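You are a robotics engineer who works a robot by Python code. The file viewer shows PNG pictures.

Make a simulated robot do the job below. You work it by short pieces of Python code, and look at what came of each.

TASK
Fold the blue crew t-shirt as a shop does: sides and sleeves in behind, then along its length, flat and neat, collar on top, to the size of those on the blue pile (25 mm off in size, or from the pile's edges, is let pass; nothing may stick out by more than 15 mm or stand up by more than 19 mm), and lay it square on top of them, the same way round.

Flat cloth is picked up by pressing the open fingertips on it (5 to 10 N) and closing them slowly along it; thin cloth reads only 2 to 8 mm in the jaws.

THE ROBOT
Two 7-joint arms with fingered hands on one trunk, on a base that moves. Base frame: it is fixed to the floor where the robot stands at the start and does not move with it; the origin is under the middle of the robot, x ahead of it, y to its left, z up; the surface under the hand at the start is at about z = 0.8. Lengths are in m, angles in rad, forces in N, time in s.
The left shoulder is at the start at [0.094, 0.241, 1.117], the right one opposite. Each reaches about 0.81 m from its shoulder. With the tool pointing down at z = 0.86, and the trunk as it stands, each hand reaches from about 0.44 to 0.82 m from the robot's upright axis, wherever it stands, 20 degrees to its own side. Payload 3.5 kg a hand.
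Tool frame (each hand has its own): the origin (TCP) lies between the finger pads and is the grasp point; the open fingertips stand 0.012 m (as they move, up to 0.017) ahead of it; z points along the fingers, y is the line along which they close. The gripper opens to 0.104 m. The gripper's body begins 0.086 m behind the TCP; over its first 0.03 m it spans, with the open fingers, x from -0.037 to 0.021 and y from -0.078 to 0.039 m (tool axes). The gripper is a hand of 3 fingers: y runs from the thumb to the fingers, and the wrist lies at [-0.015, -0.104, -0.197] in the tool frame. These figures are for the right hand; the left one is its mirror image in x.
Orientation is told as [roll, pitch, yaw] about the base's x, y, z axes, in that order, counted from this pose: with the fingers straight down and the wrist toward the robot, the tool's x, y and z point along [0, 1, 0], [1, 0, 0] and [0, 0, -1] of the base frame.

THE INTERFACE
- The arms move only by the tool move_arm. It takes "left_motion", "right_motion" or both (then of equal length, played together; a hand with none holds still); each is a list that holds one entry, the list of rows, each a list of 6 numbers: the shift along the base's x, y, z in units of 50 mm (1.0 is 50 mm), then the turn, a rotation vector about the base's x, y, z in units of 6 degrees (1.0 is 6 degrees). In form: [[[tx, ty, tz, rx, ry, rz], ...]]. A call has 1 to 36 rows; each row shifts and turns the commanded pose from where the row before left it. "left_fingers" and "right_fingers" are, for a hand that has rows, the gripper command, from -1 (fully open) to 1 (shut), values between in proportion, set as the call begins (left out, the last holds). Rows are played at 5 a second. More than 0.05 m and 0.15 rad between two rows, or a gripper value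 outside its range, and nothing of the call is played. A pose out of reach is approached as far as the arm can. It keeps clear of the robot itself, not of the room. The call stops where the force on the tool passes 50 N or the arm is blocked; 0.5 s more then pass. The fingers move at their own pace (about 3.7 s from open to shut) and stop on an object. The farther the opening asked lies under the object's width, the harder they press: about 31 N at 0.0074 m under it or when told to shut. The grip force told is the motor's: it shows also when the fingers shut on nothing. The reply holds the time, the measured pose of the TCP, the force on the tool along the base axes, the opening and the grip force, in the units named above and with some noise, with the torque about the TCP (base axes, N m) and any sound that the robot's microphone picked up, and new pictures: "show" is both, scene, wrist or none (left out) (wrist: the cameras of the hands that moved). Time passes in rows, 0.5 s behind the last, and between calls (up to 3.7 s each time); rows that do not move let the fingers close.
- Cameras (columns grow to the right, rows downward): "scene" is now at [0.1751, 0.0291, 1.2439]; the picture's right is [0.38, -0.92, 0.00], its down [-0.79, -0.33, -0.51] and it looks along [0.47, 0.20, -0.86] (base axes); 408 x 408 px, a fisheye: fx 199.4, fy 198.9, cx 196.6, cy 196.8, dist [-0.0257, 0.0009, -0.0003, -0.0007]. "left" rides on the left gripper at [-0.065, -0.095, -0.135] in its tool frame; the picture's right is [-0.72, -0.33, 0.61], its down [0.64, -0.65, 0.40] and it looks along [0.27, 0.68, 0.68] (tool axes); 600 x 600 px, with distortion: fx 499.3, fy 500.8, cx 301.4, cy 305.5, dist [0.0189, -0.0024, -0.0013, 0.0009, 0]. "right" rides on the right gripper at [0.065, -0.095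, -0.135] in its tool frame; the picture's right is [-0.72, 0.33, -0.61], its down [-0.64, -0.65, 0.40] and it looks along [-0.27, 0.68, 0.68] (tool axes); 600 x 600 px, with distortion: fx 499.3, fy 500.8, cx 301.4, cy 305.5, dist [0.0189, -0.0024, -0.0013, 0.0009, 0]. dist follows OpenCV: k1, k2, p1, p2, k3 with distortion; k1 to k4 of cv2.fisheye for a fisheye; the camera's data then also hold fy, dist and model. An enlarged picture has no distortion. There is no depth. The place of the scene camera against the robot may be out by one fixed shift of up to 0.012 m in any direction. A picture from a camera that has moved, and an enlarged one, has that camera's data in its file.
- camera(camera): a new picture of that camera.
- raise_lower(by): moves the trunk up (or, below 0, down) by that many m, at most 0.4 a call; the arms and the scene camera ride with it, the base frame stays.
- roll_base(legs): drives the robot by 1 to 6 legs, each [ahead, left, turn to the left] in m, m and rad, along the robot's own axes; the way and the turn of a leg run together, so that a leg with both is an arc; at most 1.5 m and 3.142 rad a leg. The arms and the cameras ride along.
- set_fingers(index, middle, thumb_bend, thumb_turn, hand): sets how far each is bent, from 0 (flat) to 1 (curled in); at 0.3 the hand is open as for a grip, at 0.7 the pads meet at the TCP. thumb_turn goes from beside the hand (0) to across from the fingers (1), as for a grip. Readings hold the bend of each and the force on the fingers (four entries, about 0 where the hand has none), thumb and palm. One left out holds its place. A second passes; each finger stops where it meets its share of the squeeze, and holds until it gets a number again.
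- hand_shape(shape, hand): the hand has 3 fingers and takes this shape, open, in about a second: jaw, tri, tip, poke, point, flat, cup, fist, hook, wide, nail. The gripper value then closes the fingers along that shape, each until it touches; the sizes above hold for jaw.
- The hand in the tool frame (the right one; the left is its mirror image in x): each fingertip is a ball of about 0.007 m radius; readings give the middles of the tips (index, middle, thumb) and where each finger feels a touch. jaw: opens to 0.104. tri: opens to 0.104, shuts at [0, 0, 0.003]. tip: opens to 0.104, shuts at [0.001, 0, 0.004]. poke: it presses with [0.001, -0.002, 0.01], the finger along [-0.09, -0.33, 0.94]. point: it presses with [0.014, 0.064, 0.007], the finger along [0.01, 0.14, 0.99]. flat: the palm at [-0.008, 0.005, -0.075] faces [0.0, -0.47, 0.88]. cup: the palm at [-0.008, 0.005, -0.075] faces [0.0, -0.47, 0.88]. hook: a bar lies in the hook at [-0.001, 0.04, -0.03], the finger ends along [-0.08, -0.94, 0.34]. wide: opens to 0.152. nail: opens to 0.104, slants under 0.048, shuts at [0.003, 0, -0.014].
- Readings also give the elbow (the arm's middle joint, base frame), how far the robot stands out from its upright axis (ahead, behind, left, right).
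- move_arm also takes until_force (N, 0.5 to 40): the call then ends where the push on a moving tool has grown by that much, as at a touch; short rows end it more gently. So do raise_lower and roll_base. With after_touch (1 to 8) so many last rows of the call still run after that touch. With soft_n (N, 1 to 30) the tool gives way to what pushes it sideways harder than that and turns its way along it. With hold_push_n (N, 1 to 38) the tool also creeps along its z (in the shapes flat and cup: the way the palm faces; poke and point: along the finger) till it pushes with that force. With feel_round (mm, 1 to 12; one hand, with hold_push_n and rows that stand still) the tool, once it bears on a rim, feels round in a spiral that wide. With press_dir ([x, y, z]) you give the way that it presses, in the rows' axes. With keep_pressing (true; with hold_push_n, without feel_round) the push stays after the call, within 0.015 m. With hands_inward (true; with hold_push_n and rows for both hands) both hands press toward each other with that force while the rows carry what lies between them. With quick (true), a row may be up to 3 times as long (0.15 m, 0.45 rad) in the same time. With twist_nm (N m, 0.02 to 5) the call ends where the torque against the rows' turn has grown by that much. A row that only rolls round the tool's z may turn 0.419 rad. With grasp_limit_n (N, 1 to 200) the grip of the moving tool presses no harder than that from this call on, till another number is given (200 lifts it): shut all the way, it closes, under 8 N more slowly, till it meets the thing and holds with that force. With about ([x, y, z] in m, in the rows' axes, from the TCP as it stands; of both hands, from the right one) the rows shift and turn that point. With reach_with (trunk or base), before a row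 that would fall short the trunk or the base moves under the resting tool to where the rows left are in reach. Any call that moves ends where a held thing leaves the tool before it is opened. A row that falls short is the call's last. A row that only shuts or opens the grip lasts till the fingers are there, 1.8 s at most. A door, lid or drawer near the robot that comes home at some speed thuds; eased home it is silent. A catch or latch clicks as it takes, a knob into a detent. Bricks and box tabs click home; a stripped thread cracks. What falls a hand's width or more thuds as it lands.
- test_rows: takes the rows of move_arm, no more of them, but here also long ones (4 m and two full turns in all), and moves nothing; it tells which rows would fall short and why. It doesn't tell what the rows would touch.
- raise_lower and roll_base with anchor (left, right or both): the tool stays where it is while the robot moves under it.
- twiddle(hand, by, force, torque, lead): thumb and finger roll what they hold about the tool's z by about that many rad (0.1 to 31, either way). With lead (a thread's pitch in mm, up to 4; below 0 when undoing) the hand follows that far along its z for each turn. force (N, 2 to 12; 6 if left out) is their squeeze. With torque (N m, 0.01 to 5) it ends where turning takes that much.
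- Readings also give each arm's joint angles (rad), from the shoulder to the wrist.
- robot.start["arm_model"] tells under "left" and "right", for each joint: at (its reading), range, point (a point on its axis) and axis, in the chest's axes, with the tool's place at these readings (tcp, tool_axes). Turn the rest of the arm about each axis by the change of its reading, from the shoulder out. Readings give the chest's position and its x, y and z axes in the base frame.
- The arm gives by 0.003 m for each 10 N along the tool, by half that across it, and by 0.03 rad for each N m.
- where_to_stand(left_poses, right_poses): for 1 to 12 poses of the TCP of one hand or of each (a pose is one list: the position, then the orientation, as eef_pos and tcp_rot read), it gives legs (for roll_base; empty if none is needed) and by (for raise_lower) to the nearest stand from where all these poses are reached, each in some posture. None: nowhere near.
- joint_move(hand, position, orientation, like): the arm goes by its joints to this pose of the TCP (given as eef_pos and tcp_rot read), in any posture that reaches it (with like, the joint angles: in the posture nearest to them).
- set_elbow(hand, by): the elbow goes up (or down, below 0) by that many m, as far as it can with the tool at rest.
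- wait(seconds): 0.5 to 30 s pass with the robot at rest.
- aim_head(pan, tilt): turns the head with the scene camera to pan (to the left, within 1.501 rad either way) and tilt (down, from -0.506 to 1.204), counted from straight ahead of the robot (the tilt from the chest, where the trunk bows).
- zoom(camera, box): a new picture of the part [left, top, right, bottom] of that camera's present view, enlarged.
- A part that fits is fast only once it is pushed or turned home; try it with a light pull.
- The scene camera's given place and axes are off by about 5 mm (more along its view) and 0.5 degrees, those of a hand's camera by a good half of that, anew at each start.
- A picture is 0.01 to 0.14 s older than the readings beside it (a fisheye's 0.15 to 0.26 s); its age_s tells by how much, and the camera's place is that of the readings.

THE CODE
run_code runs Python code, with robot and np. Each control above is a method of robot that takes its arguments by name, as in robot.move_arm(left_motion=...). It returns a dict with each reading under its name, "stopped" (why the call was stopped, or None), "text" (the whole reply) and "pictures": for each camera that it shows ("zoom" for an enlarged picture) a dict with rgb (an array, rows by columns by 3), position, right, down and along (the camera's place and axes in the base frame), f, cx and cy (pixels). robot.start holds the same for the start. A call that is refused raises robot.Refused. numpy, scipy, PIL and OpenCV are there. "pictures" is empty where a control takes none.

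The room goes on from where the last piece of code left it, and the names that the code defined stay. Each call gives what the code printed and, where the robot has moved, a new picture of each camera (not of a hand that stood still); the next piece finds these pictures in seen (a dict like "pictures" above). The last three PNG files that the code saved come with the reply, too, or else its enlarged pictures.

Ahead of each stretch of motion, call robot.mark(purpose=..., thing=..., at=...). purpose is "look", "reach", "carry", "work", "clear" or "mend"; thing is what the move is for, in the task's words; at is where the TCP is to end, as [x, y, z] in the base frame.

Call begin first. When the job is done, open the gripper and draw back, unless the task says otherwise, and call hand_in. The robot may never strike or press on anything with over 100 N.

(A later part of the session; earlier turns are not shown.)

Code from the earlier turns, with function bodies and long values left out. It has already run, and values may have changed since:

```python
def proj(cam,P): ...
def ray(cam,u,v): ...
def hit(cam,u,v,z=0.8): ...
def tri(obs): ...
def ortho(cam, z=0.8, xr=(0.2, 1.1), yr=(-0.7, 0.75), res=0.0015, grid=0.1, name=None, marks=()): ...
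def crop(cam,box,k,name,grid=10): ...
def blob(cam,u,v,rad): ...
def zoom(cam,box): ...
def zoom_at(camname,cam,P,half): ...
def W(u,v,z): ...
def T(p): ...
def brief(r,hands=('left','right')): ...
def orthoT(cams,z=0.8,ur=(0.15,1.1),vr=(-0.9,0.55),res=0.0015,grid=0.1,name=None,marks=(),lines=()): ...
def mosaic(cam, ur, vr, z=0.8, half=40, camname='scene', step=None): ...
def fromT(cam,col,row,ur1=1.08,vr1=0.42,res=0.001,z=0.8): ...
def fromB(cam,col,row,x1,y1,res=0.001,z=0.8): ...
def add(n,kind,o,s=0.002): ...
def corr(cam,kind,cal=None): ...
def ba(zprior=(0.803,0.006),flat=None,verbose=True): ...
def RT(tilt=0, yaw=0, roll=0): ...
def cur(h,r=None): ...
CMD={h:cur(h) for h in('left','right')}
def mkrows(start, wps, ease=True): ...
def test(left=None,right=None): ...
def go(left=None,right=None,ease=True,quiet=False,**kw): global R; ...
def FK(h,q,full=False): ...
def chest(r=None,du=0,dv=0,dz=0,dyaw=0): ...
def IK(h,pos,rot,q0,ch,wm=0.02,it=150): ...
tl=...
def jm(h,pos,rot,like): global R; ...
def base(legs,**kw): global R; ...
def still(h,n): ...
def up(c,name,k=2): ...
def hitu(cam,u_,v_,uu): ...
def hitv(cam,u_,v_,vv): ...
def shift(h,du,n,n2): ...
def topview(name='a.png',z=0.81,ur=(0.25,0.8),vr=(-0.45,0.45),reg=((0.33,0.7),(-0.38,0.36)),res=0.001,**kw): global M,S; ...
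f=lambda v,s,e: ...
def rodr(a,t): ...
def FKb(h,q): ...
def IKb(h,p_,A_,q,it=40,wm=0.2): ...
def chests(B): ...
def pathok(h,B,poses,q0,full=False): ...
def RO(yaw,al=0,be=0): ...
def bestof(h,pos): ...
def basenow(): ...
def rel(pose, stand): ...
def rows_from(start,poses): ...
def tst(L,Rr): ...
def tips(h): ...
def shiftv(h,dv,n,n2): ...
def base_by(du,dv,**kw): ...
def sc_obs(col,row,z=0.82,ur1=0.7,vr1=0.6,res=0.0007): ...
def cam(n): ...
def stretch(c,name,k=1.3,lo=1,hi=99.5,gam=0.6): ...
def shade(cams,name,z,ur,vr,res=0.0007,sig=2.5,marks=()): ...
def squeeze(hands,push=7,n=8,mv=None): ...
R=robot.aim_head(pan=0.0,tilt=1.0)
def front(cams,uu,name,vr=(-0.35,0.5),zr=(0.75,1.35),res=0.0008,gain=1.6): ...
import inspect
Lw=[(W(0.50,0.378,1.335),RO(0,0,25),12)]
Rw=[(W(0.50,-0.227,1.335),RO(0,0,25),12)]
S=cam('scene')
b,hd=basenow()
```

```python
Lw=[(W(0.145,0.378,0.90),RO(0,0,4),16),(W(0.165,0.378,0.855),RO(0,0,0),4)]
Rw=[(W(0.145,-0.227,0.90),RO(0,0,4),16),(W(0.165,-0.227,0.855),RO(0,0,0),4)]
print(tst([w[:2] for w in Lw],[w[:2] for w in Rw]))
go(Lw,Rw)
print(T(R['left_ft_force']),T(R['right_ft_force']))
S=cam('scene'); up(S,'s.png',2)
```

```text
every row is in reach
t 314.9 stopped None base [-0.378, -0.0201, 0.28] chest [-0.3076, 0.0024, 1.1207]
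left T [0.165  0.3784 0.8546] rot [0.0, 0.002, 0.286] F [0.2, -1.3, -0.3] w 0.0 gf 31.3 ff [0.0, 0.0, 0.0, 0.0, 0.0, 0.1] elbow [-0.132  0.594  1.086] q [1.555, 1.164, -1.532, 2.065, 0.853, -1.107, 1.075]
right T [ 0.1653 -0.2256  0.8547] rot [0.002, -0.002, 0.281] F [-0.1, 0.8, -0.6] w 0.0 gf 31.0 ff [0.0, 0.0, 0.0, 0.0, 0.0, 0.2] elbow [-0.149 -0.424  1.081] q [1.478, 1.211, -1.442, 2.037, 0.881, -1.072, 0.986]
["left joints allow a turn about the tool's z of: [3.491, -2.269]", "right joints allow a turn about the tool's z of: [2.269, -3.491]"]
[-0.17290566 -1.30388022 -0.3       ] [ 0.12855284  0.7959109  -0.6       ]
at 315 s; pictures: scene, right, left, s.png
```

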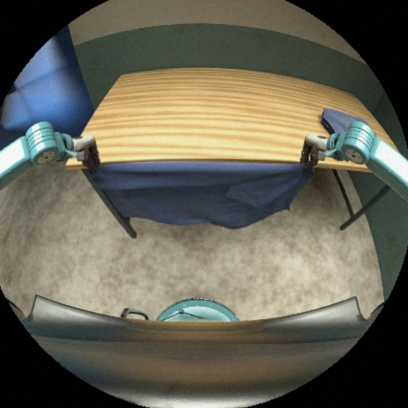

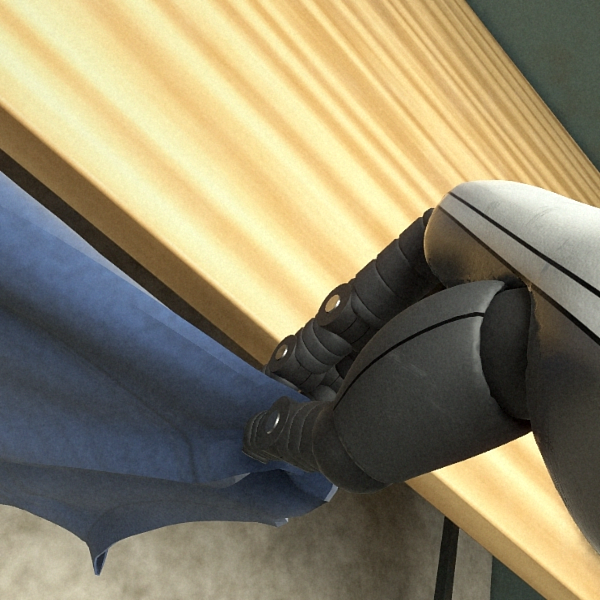

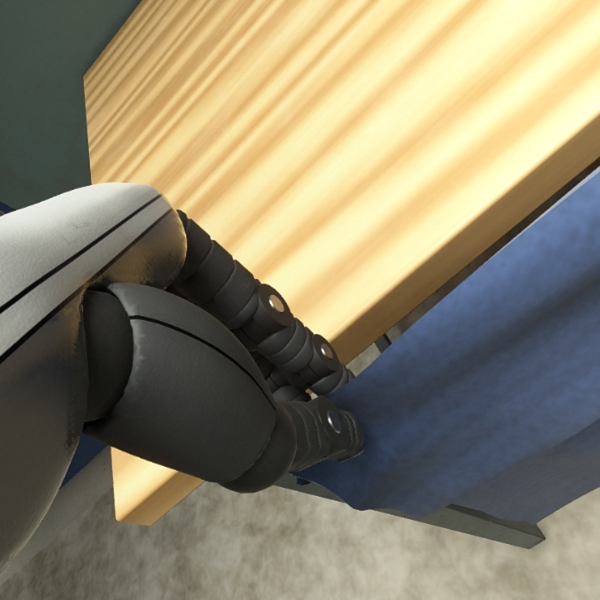

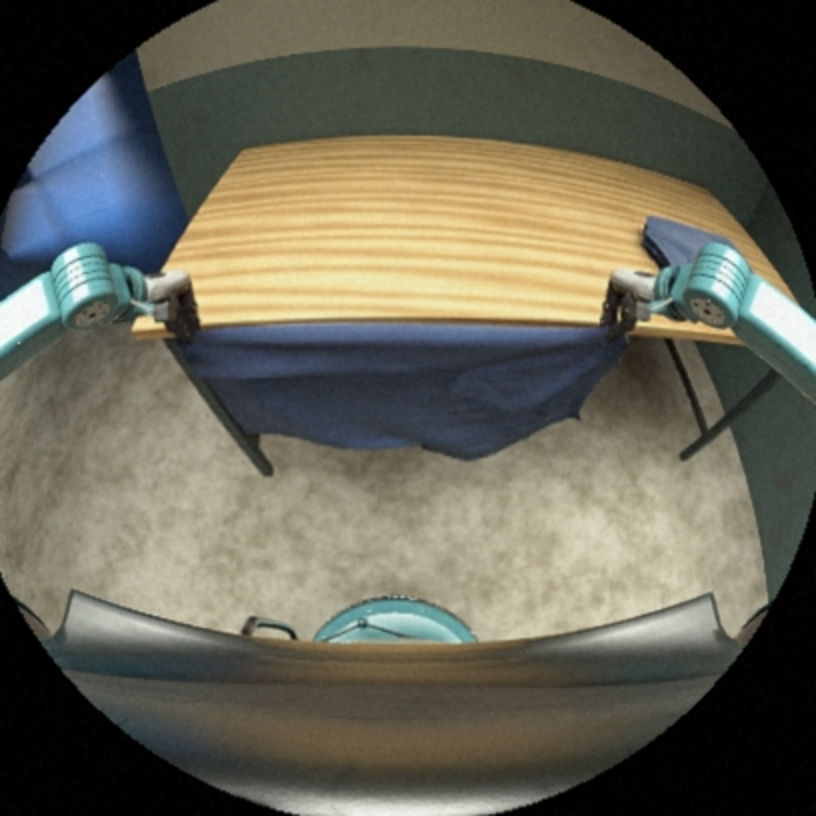

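```python
robot.mark(purpose='mend',thing='blue crew t-shirt',at=[float(x) for x in W(0.75,0.378,0.835)])
base_by(0.365,0,until_force=20)
b,hd=basenow(); print(T(b),np.degrees(hd), T(cur('left')[0]),T(cur('right')[0]))
print(T(R['left_ft_force']),T(R['right_ft_force']))
S=cam('scene'); up(S,'s.png',2)
```

```text
t 323.0 stopped None base [-0.0261, 0.087, 0.271] chest [0.0457, 0.1026, 1.1207]
left T [0.5351 0.37   0.8546] rot [0.0, 0.0, 0.274] F [0.3, -1.8, -0.7] w 0.0 gf 31.0 ff [0.0, 0.0, 0.1, 0.0, 0.1, 0.0] elbow [0.241 0.589 1.085] q [1.555, 1.164, -1.532, 2.066, 0.852, -1.107, 1.077]
right T [ 0.5287 -0.2343  0.8546] rot [0.002, -0.002, 0.271] F [-1.1, 0.9, -0.1] w 0.0 gf 30.6 ff [0.0, 0.0, 0.1, 0.1, 0.0, 0.1] elbow [ 0.212 -0.43   1.081] q [1.478, 1.215, -1.442, 2.039, 0.88, -1.07, 0.986]
[-0.00133335  0.08667776  0.        ] 15.503868715486194 [0.5351491 0.3699724 0.8546   ] [ 0.52868939 -0.23430326  0.8546    ]
[-0.21725849 -1.81184954 -0.7       ] [-0.80318578  1.17255814 -0.1       ]
at 323 s; pictures: scene, right, left, s.png
```

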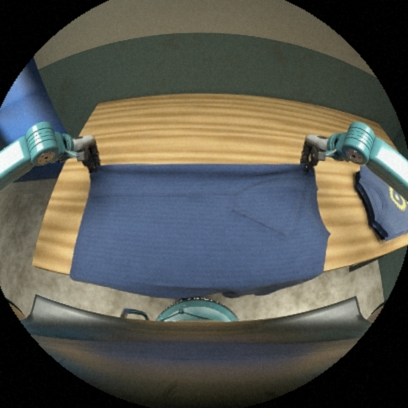

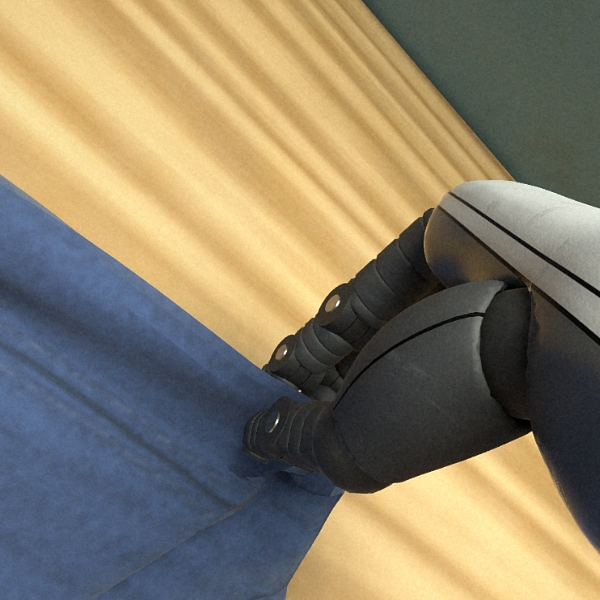

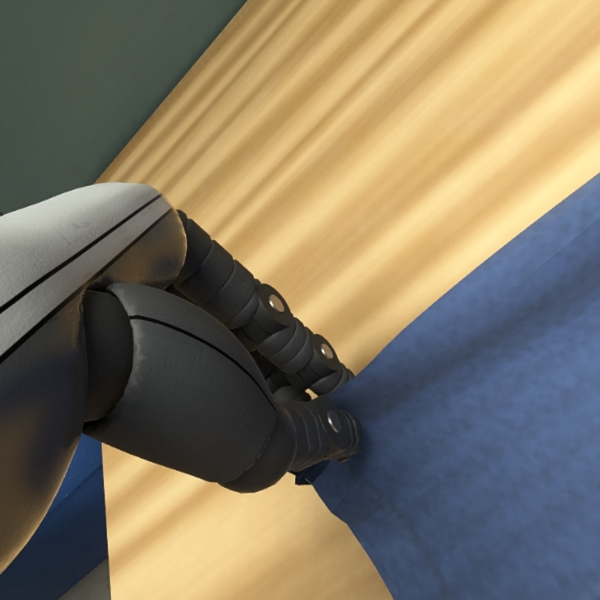

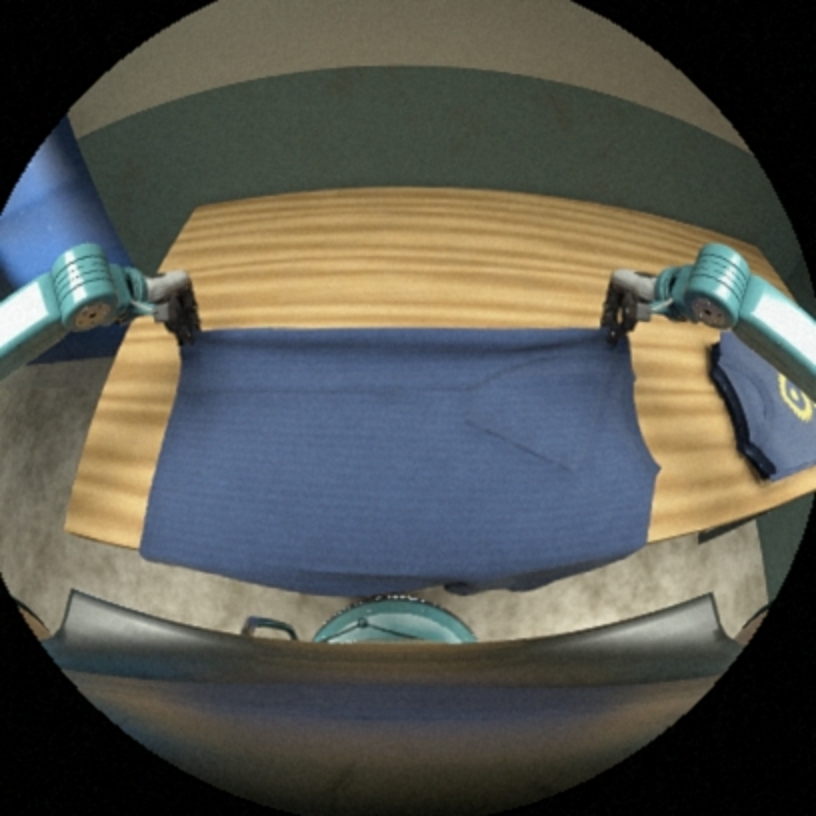

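```python
for be in (0,4,8,12):
    print(be,tst([(W(0.755,0.371,0.835),RO(0,0,be))],[(W(0.755,-0.234,0.835),RO(0,0,be))]))
```

```text
0 every row is in reach
4 every row is in reach
8 every row is in reach
12 every row is in reach
at 323 s; pictures: scene
```

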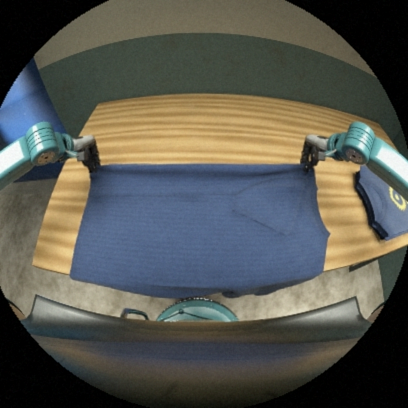

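```python
Lw=[(W(0.70,0.371,0.845),RO(0,0,0),16),(W(0.752,0.371,0.832),RO(0,0,0),7)]
Rw=[(W(0.70,-0.234,0.845),RO(0,0,0),16),(W(0.752,-0.234,0.832),RO(0,0,0),7)]
go(Lw,Rw)
print(T(R['left_ft_force']),T(R['right_ft_force']))
topview('a.png',z=0.805,ur=(0.15,0.85),vr=(-0.45,0.5),reg=((0.25,0.78),(-0.32,0.42)),res=0.001)
```

```text
t 328.3 stopped None base [-0.0262, 0.087, 0.271] chest [0.0455, 0.1026, 1.1198]
left T [0.7512 0.3714 0.8323] rot [0.0, 0.004, 0.283] F [-0.4, -1.7, -0.6] w 0.0 gf 31.3 ff [0.1, 0.0, 0.0, 0.1, 0.0, 0.0] elbow [0.374 0.434 1.063] q [1.578, 0.471, -1.436, 0.735, 1.206, -0.853, 0.361]
right T [ 0.7518 -0.234   0.8326] rot [0.003, 0.0, 0.279] F [-0.6, 0.6, 0.0] w 0.0 gf 31.0 ff [0.1, 0.0, 0.0, 0.1, 0.0, 0.0] elbow [ 0.369 -0.256  1.061] q [1.567, 0.417, -1.347, 0.565, 1.253, -0.84, 0.171]
["left joints allow a turn about the tool's z of: [0.175, -0.698]", "right joints allow a turn about the tool's z of: [0.698, 0.0]"]
[-0.86105552 -1.51940231 -0.6       ] [-0.40748315  0.7442832   0.        ]
at 328 s; pictures: scene, right, left, a.png
```

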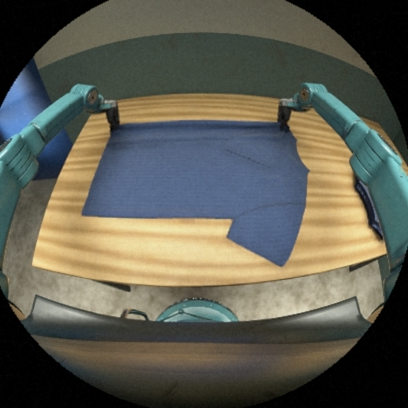

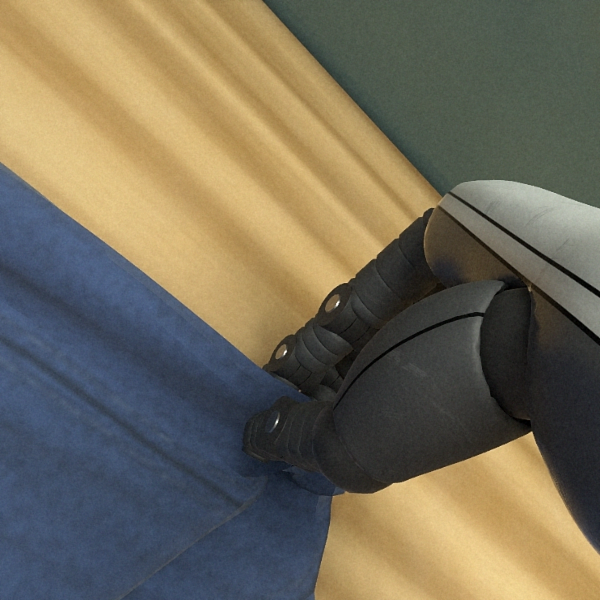

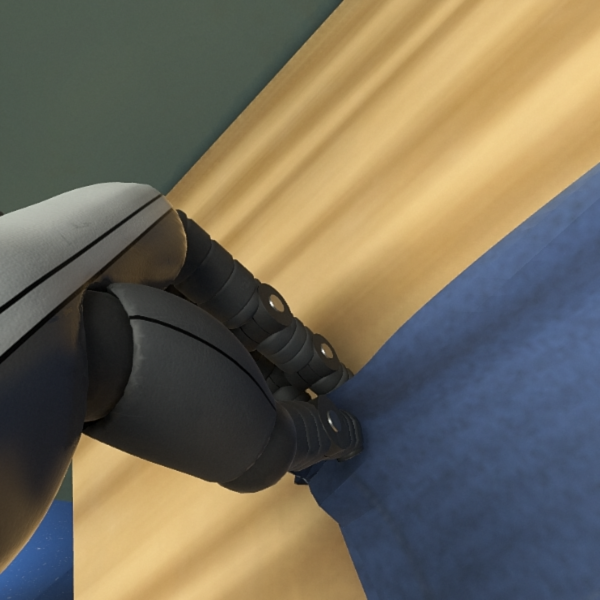

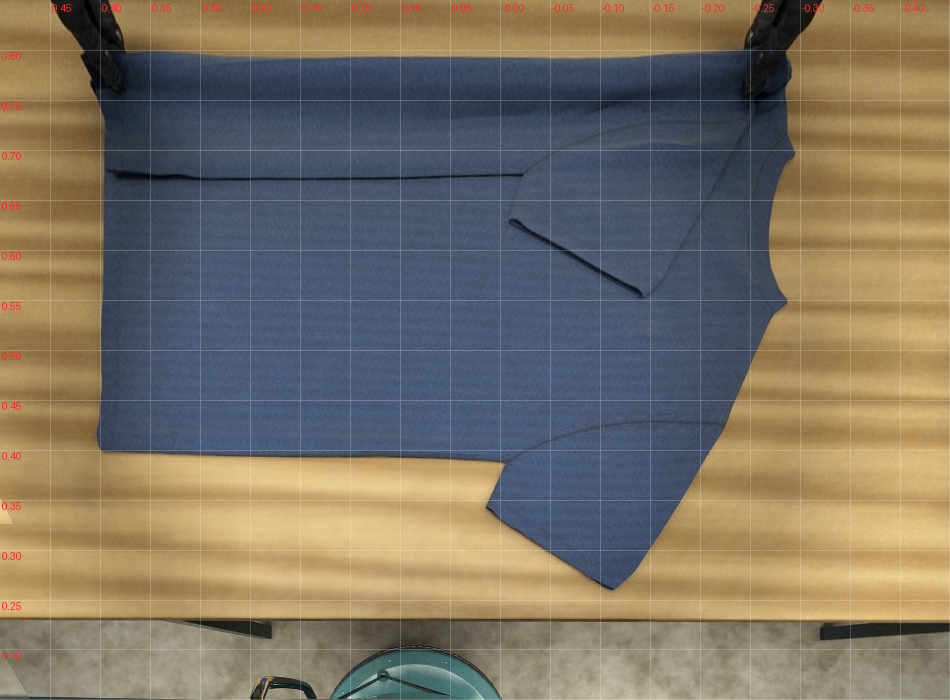

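```python
robot.mark(purpose='clear',thing='blue crew t-shirt',at=[float(x) for x in W(0.60,0.39,0.93)])
pl,pr=CMD['left'][0],CMD['right'][0]
go([(pl,RO(0),6)],[(pr,RO(0),6)],left_fingers=0.25,right_fingers=0.25)
Lw=[(W(0.752,0.378,0.885),RO(0),4),(W(0.62,0.385,0.93),RO(-20),8)]
Rw=[(W(0.752,-0.24,0.885),RO(0),4),(W(0.60,-0.24,0.94),RO(0),8)]
go(Lw,Rw)
topview('a.png',z=0.805,ur=(0.15,0.85),vr=(-0.45,0.5),reg=((0.25,0.78),(-0.32,0.42)),res=0.001)
```

```text
t 330.4 stopped None base [-0.0262, 0.087, 0.271] chest [0.0455, 0.1025, 1.1198]
left T [0.7512 0.3712 0.8323] rot [0.0, 0.004, 0.283] F [-0.4, -0.1, -0.3] w 0.0406 gf 0.0 ff [0.0, 0.1, 0.1, 0.0, 0.1, 0.1] elbow [0.374 0.434 1.063] q [1.578, 0.473, -1.438, 0.737, 1.204, -0.853, 0.363]
right T [ 0.7517 -0.2338  0.8325] rot [0.003, 0.0, 0.279] F [-0.3, -0.4, -0.3] w 0.0396 gf 0.0 ff [0.1, 0.0, 0.0, 0.1, 0.0, 0.0] elbow [ 0.369 -0.256  1.061] q [1.566, 0.419, -1.349, 0.571, 1.25, -0.84, 0.176]
["left joints allow a turn about the tool's z of: [0.175, -0.698]", "right joints allow a turn about the tool's z of: [0.698, 0.0]"]
t 333.2 stopped None base [-0.0262, 0.087, 0.271] chest [0.0455, 0.1025, 1.1201]
left T [0.6193 0.3847 0.9305] rot [0.002, -0.002, -0.064] F [0.1, -0.1, -0.5] w 0.0406 gf 0.1 ff [0.1, 0.0, 0.0, 0.1, 0.1, 0.1] elbow [0.28  0.566 1.105] q [1.696, 1.023, -1.417, 1.607, 1.358, -1.028, 0.286]
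right T [ 0.6    -0.2397  0.9401] rot [0.002, -0.002, 0.279] F [0.9, -1.1, 0.7] w 0.0395 gf 0.0 ff [0.1, 0.1, 0.1, 0.0, 0.1, 0.0] elbow [ 0.261 -0.405  1.107] q [1.702, 1.047, -1.4, 1.737, 1.129, -1.18, 0.74]
["left joints allow a turn about the tool's z of: [1.396, -2.618]", "right joints allow a turn about the tool's z of: [2.269, -1.745]"]
at 333 s; pictures: scene, right, left, a.png
```

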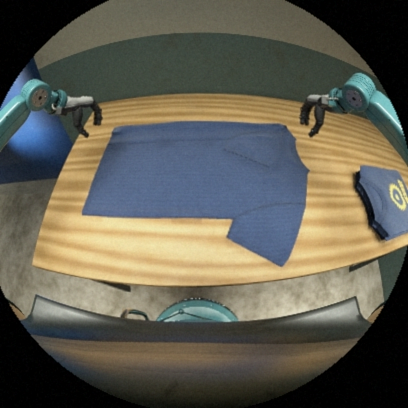

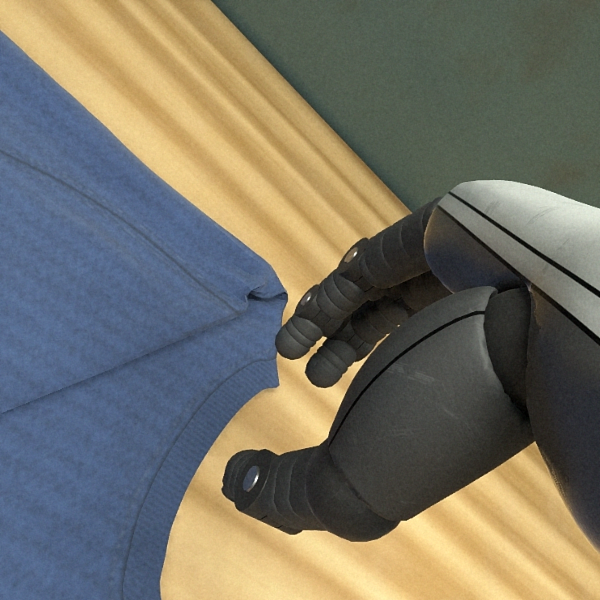

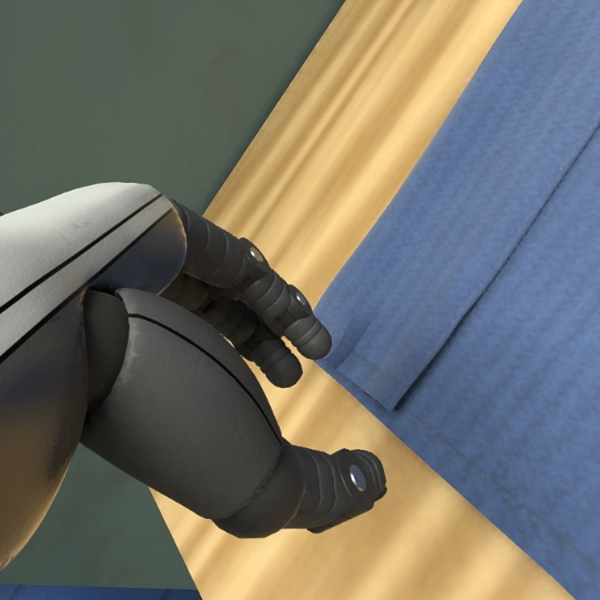

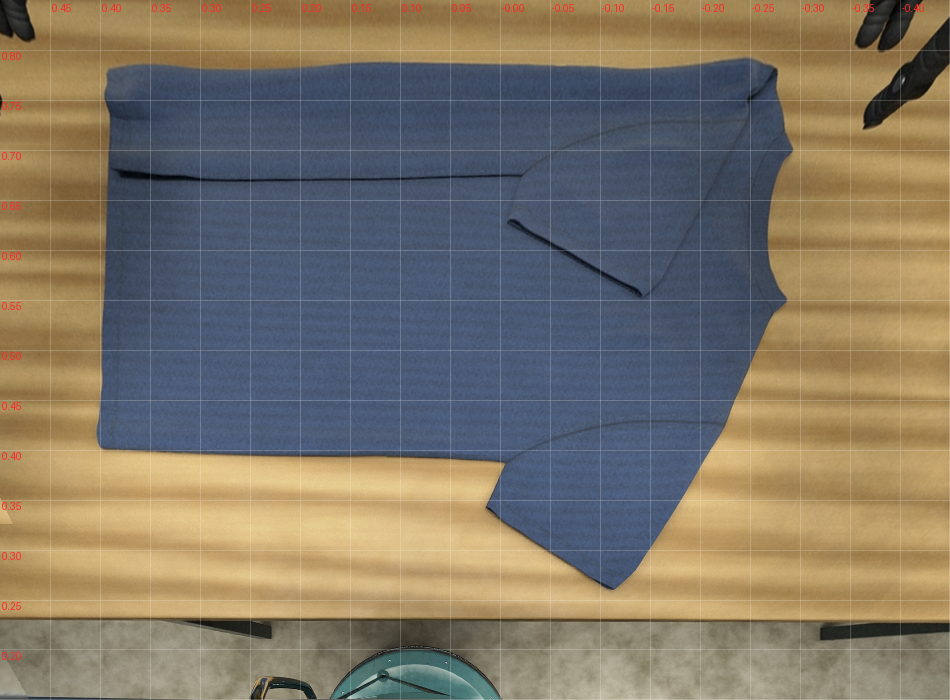

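```python
L=cam('left'); Rr=cam('right')
cl=corr(L,'left'); cr=corr(Rr,'right')
orthoT([cl],z=0.81,ur=(0.5,0.85),vr=(0.0,0.45),res=0.0006,grid=0.05,name='l.png')
orthoT([cr],z=0.81,ur=(0.5,0.85),vr=(-0.35,0.1),res=0.0006,grid=0.05,name='r.png')
z=zoom('right',[180,220,340,400]); up(z,'z.png',1)
print(T(cl['position']),T(cr['position']),T(corr(S,'scene')['position']))
```

```text
[0.50912281 0.35630766 1.06570331] [ 0.50591863 -0.1756485   1.0738124 ] [0.18001224 0.08282745 1.23613999]
at 333 s; pictures: l.png, r.png, z.png
```

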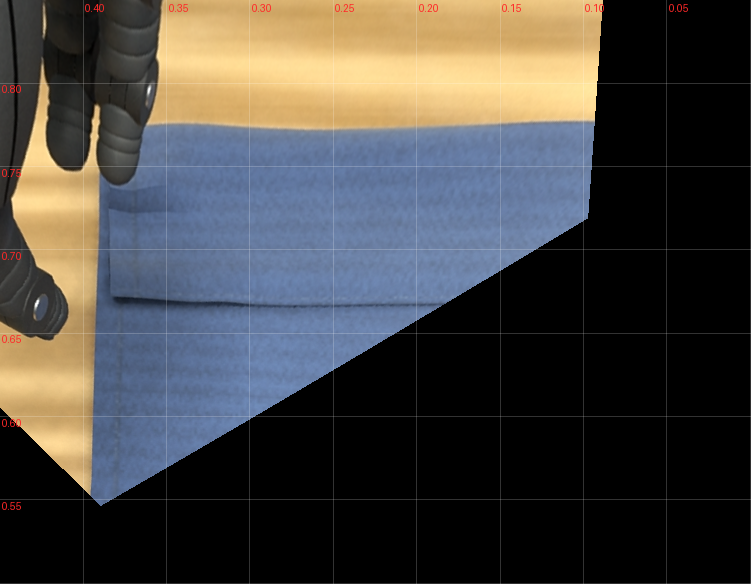

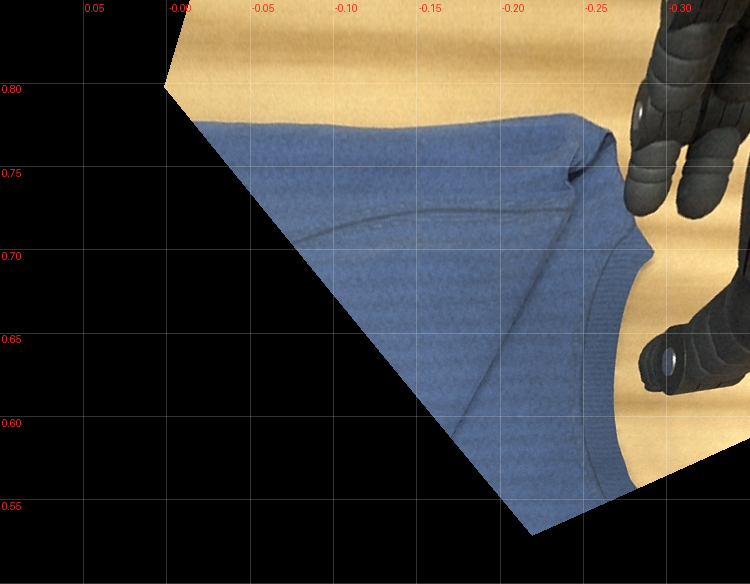

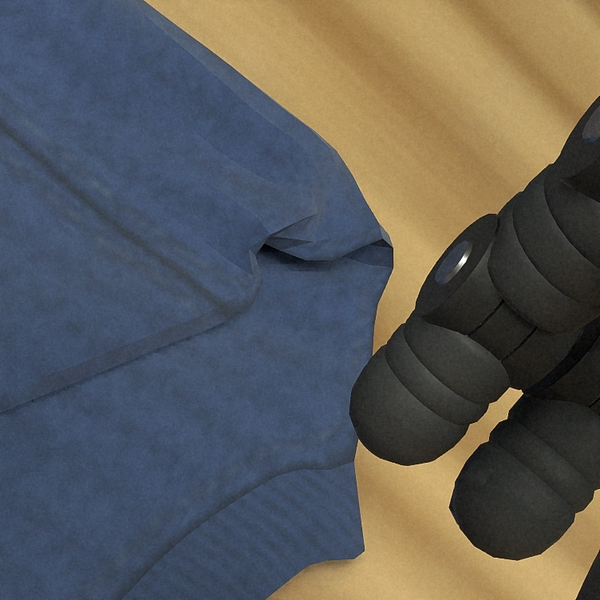

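```python
robot.mark(purpose='reach',thing='near sleeve and hem corner of the blue crew t-shirt',at=[float(x) for x in W(0.303,-0.105,0.814)])
base_by(-0.15,0,square=True)
b,hd=basenow(); print(T(b),np.degrees(hd))
Lw=[(W(0.417,0.357,0.855),RO(-90),12)]
Rw=[(W(0.303,-0.105,0.855),RO(8),12)]
print(tst([w[:2] for w in Lw]+[(W(0.417,0.335,0.8135),RO(-90)),(W(0.49,0.335,0.885),RO(-90))],[w[:2] for w in Rw]+[(W(0.303,-0.105,0.8135),RO(8)),(W(0.50,-0.105,0.96),RO(0))]))
```

```text
t 334.8 stopped None base [-0.1656, 0.0358, 0.284] chest [-0.0993, 0.0603, 1.1201]
left T [0.4649 0.3917 0.9308] rot [0.0, -0.002, -0.052] F [0.0, 0.6, 0.5] w 0.0406 gf 0.1 ff [0.0, 0.1, 0.0, 0.0, 0.1, 0.0] elbow [0.123 0.568 1.105] q [1.696, 1.023, -1.417, 1.606, 1.36, -1.03, 0.284]
right T [ 0.4528 -0.2334  0.9408] rot [0.004, -0.002, 0.291] F [0.6, -0.3, 0.2] w 0.0395 gf 0.2 ff [0.0, 0.0, 0.0, 0.0, 0.1, 0.0] elbow [ 0.116 -0.403  1.107] q [1.702, 1.047, -1.398, 1.737, 1.133, -1.182, 0.738]
[-0.15238438  0.08585884  0.        ] 16.212991485855945
every row is in reach
at 335 s; pictures: scene, right, left
```

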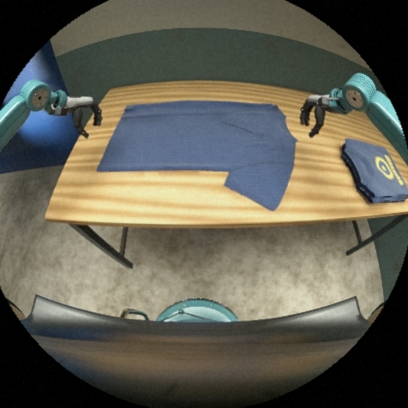

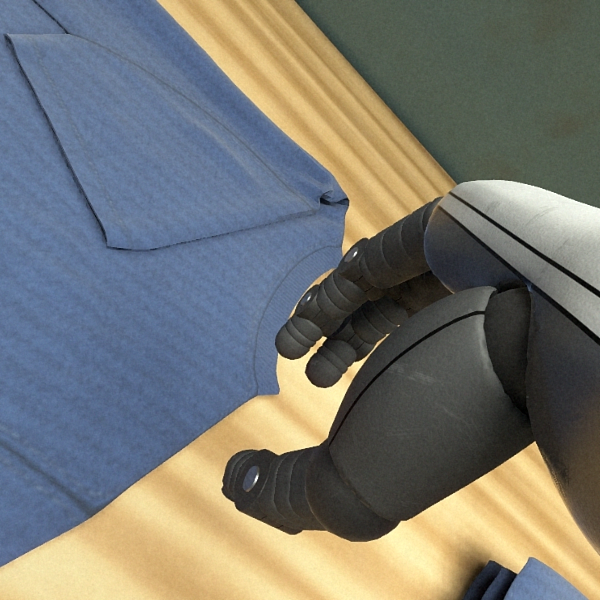

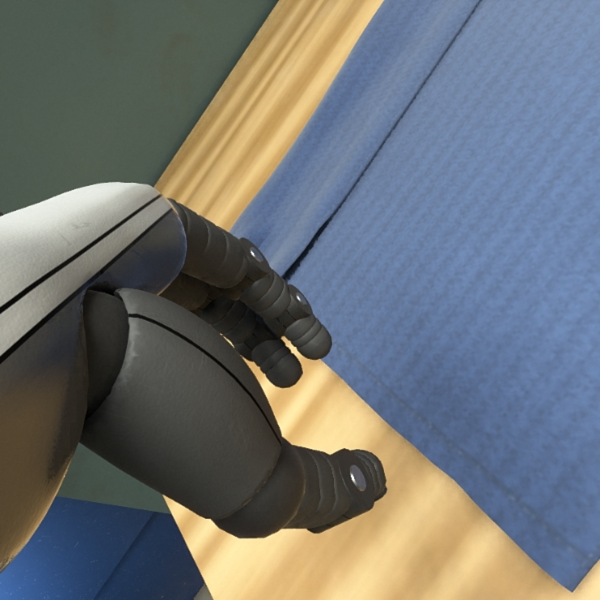

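```python
go(Lw,Rw,left_fingers=0.0,right_fingers=0.0)
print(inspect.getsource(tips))
L=cam('left'); Rr=cam('right'); cl=corr(L,'left'); cr=corr(Rr,'right')
tl=tips('left'); tr=tips('right'); print(tl,tr)
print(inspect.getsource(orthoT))
```

```text
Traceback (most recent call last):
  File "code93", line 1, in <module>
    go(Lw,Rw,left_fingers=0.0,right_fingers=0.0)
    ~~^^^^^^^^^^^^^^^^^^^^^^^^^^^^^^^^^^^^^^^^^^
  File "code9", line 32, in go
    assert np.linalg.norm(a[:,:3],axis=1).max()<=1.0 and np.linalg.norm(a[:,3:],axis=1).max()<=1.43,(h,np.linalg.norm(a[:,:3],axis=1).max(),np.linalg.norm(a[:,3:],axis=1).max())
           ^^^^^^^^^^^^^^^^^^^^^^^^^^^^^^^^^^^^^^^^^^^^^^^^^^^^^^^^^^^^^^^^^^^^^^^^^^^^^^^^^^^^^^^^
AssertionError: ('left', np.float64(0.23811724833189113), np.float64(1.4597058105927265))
at 335 s; pictures: none, as the robot has not moved
```

```python
Lw=[(W(0.417,0.357,0.855),RO(-90),14)]
Rw=[(W(0.303,-0.105,0.855),RO(8),14)]
go(Lw,Rw,left_fingers=0.0,right_fingers=0.0)
L=cam('left'); Rr=cam('right'); cl=corr(L,'left'); cr=corr(Rr,'right')
tl=tips('left'); tr=tips('right'); print(tl,tr)
```

```text
t 338.0 stopped None base [-0.1695, 0.0386, 0.282] chest [-0.0998, 0.0599, 1.1211]
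left T [0.4162 0.3567 0.8548] rot [0.0, -0.003, -1.285] F [0.2, -0.4, -0.1] w 0.0514 gf 0.1 ff [0.1, 0.0, 0.1, 0.1, 0.1, 0.0] elbow [0.16  0.528 1.061] q [1.491, 0.824, -1.293, 1.189, 1.991, -1.356, -1.304]
right T [ 0.3028 -0.1053  0.8547] rot [-0.002, 0.002, 0.421] F [1.3, -1.0, 0.5] w 0.0506 gf 0.1 ff [0.1, 0.1, 0.0, 0.0, 0.0, 0.0] elbow [ 0.113 -0.399  1.066] q [1.484, 1.03, -1.515, 2.379, 0.71, -1.339, 1.292]
["left joints allow a turn about the tool's z of: [1.047, -4.014]", "right joints allow a turn about the tool's z of: [1.745, -4.014]"]
[array([0.41009037, 0.32419464, 0.85209751]), array([0.42729115, 0.32361384, 0.85099932]), array([0.41630393, 0.39030313, 0.85209921])] [array([ 0.33417134, -0.09486551,  0.85052282]), array([ 0.33675142, -0.11217499,  0.85075742]), array([ 0.26907822, -0.11036506,  0.85216901])]
at 338 s; pictures: scene, right, left
```

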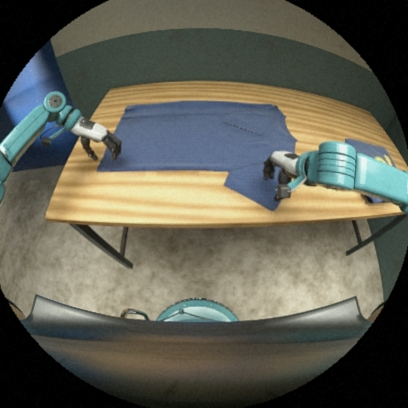

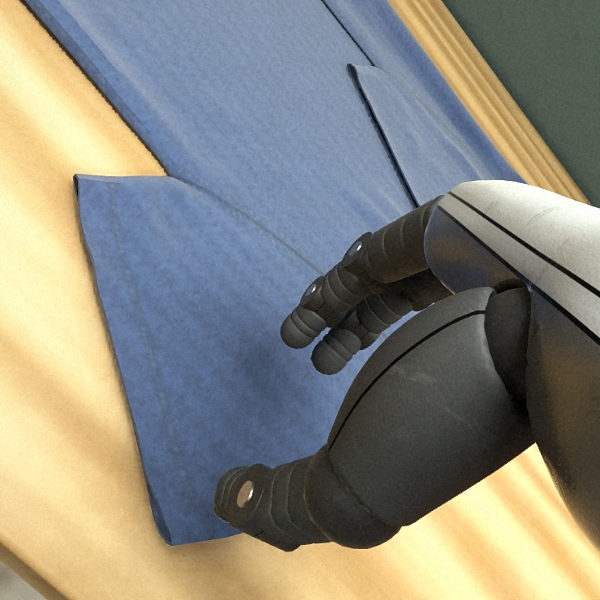

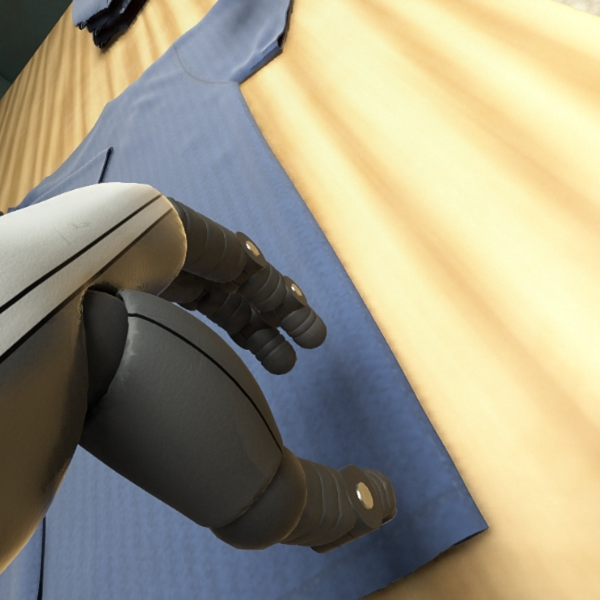

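```python
orthoT([cl],z=0.806,ur=(0.36,0.50),vr=(0.27,0.44),res=0.0003,grid=0.02,name='l.png',marks=tl)
orthoT([cr],z=0.806,ur=(0.23,0.42),vr=(-0.2,0.04),res=0.0004,grid=0.02,name='r.png',marks=tr)
z=zoom('left',[350,470,530,600]); up(z,'z.png',1)
```

```text
at 338 s; pictures: l.png, r.png, z.png
```

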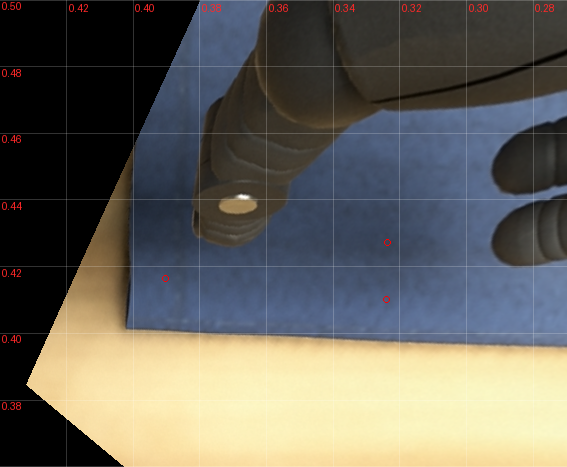

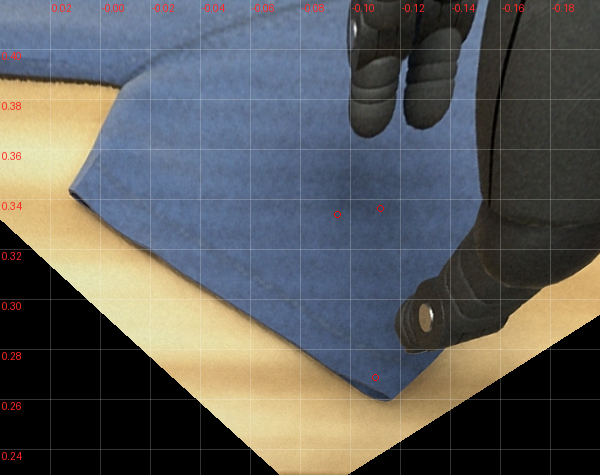

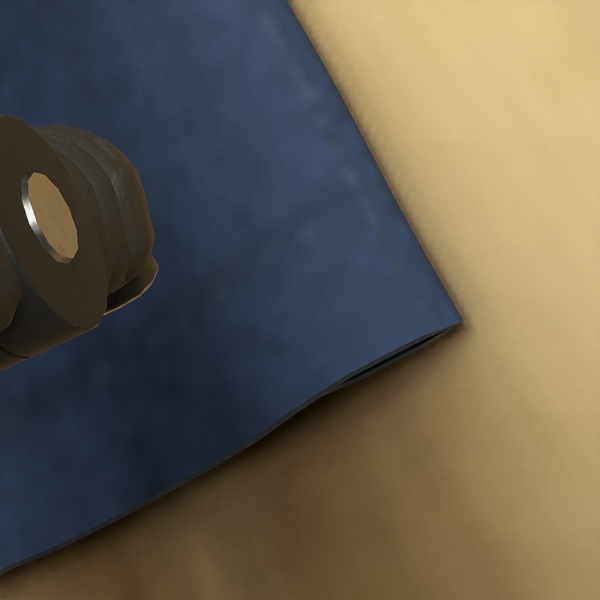

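```python
go([(W(0.415,0.357,0.823),RO(-90),4)],[(W(0.303,-0.108,0.823),RO(8),4)],quiet=True)
go(still('left',7),still('right',7),hold_push_n=8)
print(T(cur('left')[0]),T(cur('right')[0]))
if not R['stopped'] and cur('left')[0][2]<0.817 and cur('right')[0][2]<0.817:
    squeeze(['left','right'],mv={'left':shiftv('left',-0.021,8,3),'right':shift('right',0.021,8,3)})
```

```text
t 341.1 stopped None base [-0.1695, 0.0385, 0.282] chest [-0.101, 0.0595, 1.1213]
left T [0.4148 0.3561 0.8136] rot [0.004, -0.002, -1.283] F [-1.1, 0.2, 9.4] w 0.0523 gf 0.0 ff [0.0, 0.1, 0.1, 0.0, 0.1, 0.1] elbow [0.159 0.522 1.042] q [1.41, 0.799, -1.288, 1.147, 1.969, -1.3, -1.363]
right T [ 0.3032 -0.1077  0.8136] rot [-0.003, -0.003, 0.421] F [0.9, -0.7, 9.8] w 0.0523 gf 0.1 ff [0.0, 0.1, 0.0, 0.1, 0.1, 0.0] elbow [ 0.108 -0.397  1.047] q [1.379, 1.021, -1.557, 2.327, 0.567, -1.269, 1.311]
["left joints allow a turn about the tool's z of: [0.873, -4.189]", "right joints allow a turn about the tool's z of: [1.745, -4.014]"]
[0.41481542 0.35608797 0.8136    ] [ 0.30315326 -0.10771458  0.8136    ]
t 343.8 stopped None base [-0.1695, 0.0386, 0.282] chest [-0.1005, 0.0597, 1.1211]
left T [0.4145 0.3361 0.8142] rot [0.004, -0.002, -1.283] F [0.3, 1.2, 4.8] w 0.0 gf 30.9 ff [0.1, 0.0, 0.0, 0.1, 0.1, 0.0] elbow [0.162 0.518 1.04 ] q [1.408, 0.782, -1.288, 1.19, 1.946, -1.274, -1.307]
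right T [ 0.3232 -0.1083  0.8143] rot [-0.002, 0.002, 0.421] F [-0.6, -1.2, 5.8] w 0.0 gf 30.7 ff [0.0, 0.1, 0.0, 0.1, 0.0, 0.1] elbow [ 0.114 -0.393  1.047] q [1.393, 0.995, -1.539, 2.251, 0.611, -1.237, 1.267]
["left joints allow a turn about the tool's z of: [1.047, -4.014]", "right joints allow a turn about the tool's z of: [1.745, -4.014]"]
left [[-0.0055, 0.0018, 0.0044], [0.0115, 0.0023, 0.0024], [0.001, -0.0126, 0.0037]]
right [[0.0068, 0.003, 0.0041], [-0.0091, 0.0027, 0.0041], [0.0001, -0.0112, 0.0045]]
at 344 s; pictures: scene, right, left
```

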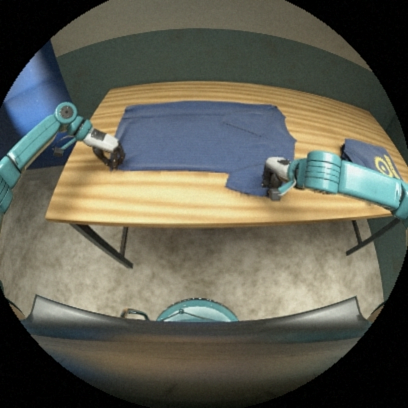

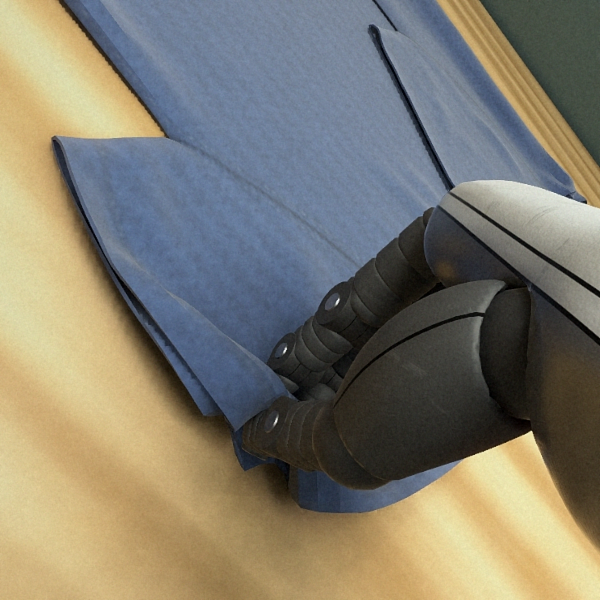

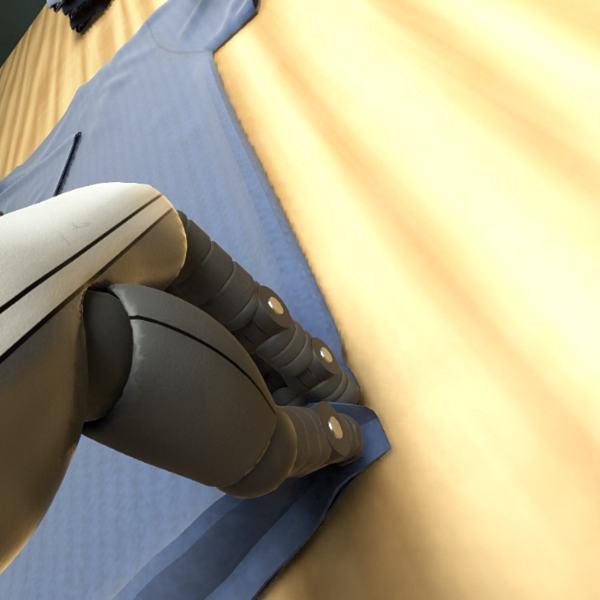

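```python
robot.mark(purpose='work',thing='near side and sleeve of the blue crew t-shirt',at=[float(x) for x in W(0.645,-0.108,0.84)])
Lw=[(W(0.423,0.338,0.848),RO(-90),4),(W(0.452,0.341,0.874),RO(-90),4),(W(0.485,0.343,0.884),RO(-90),4)]
Rw=[(W(0.345,-0.108,0.885),RO(6),4),(W(0.41,-0.109,0.945),RO(3,0,-3),4),(W(0.485,-0.11,0.968),RO(0,0,-8),4)]
go(Lw,Rw)
print(T(R['left_ft_force']),T(R['right_ft_force']))
S=cam('scene'); z=zoom('scene',[70,70,330,230]); up(z,'z.png',2)
```

```text
t 347.6 stopped None base [-0.1695, 0.0386, 0.282] chest [-0.0996, 0.0599, 1.1209]
left T [0.4856 0.3429 0.8798] rot [0.0, 0.005, -1.293] F [-0.1, 0.0, 0.3] w 0.0 gf 31.1 ff [0.1, 0.1, 0.0, 0.0, 0.1, 0.1] elbow [0.222 0.435 1.083] q [1.625, 0.459, -1.246, 0.541, 1.92, -1.55, -1.522]
right T [ 0.4855 -0.1098  0.9643] rot [0.005, 0.133, 0.291] F [0.4, -1.1, -0.2] w 0.0 gf 31.0 ff [0.0, 0.0, 0.0, 0.1, 0.0, 0.0] elbow [ 0.202 -0.307  1.116] q [1.747, 0.616, -1.332, 1.452, 1.152, -1.428, 0.806]
["left joints allow a turn about the tool's z of: [0.0, -3.491]", "right joints allow a turn about the tool's z of: [1.571, -1.396]"]
[-0.09598053  0.02806667  0.3       ] [ 0.07518874 -1.1680525  -0.2       ]
at 348 s; pictures: scene, right, left, z.png
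```

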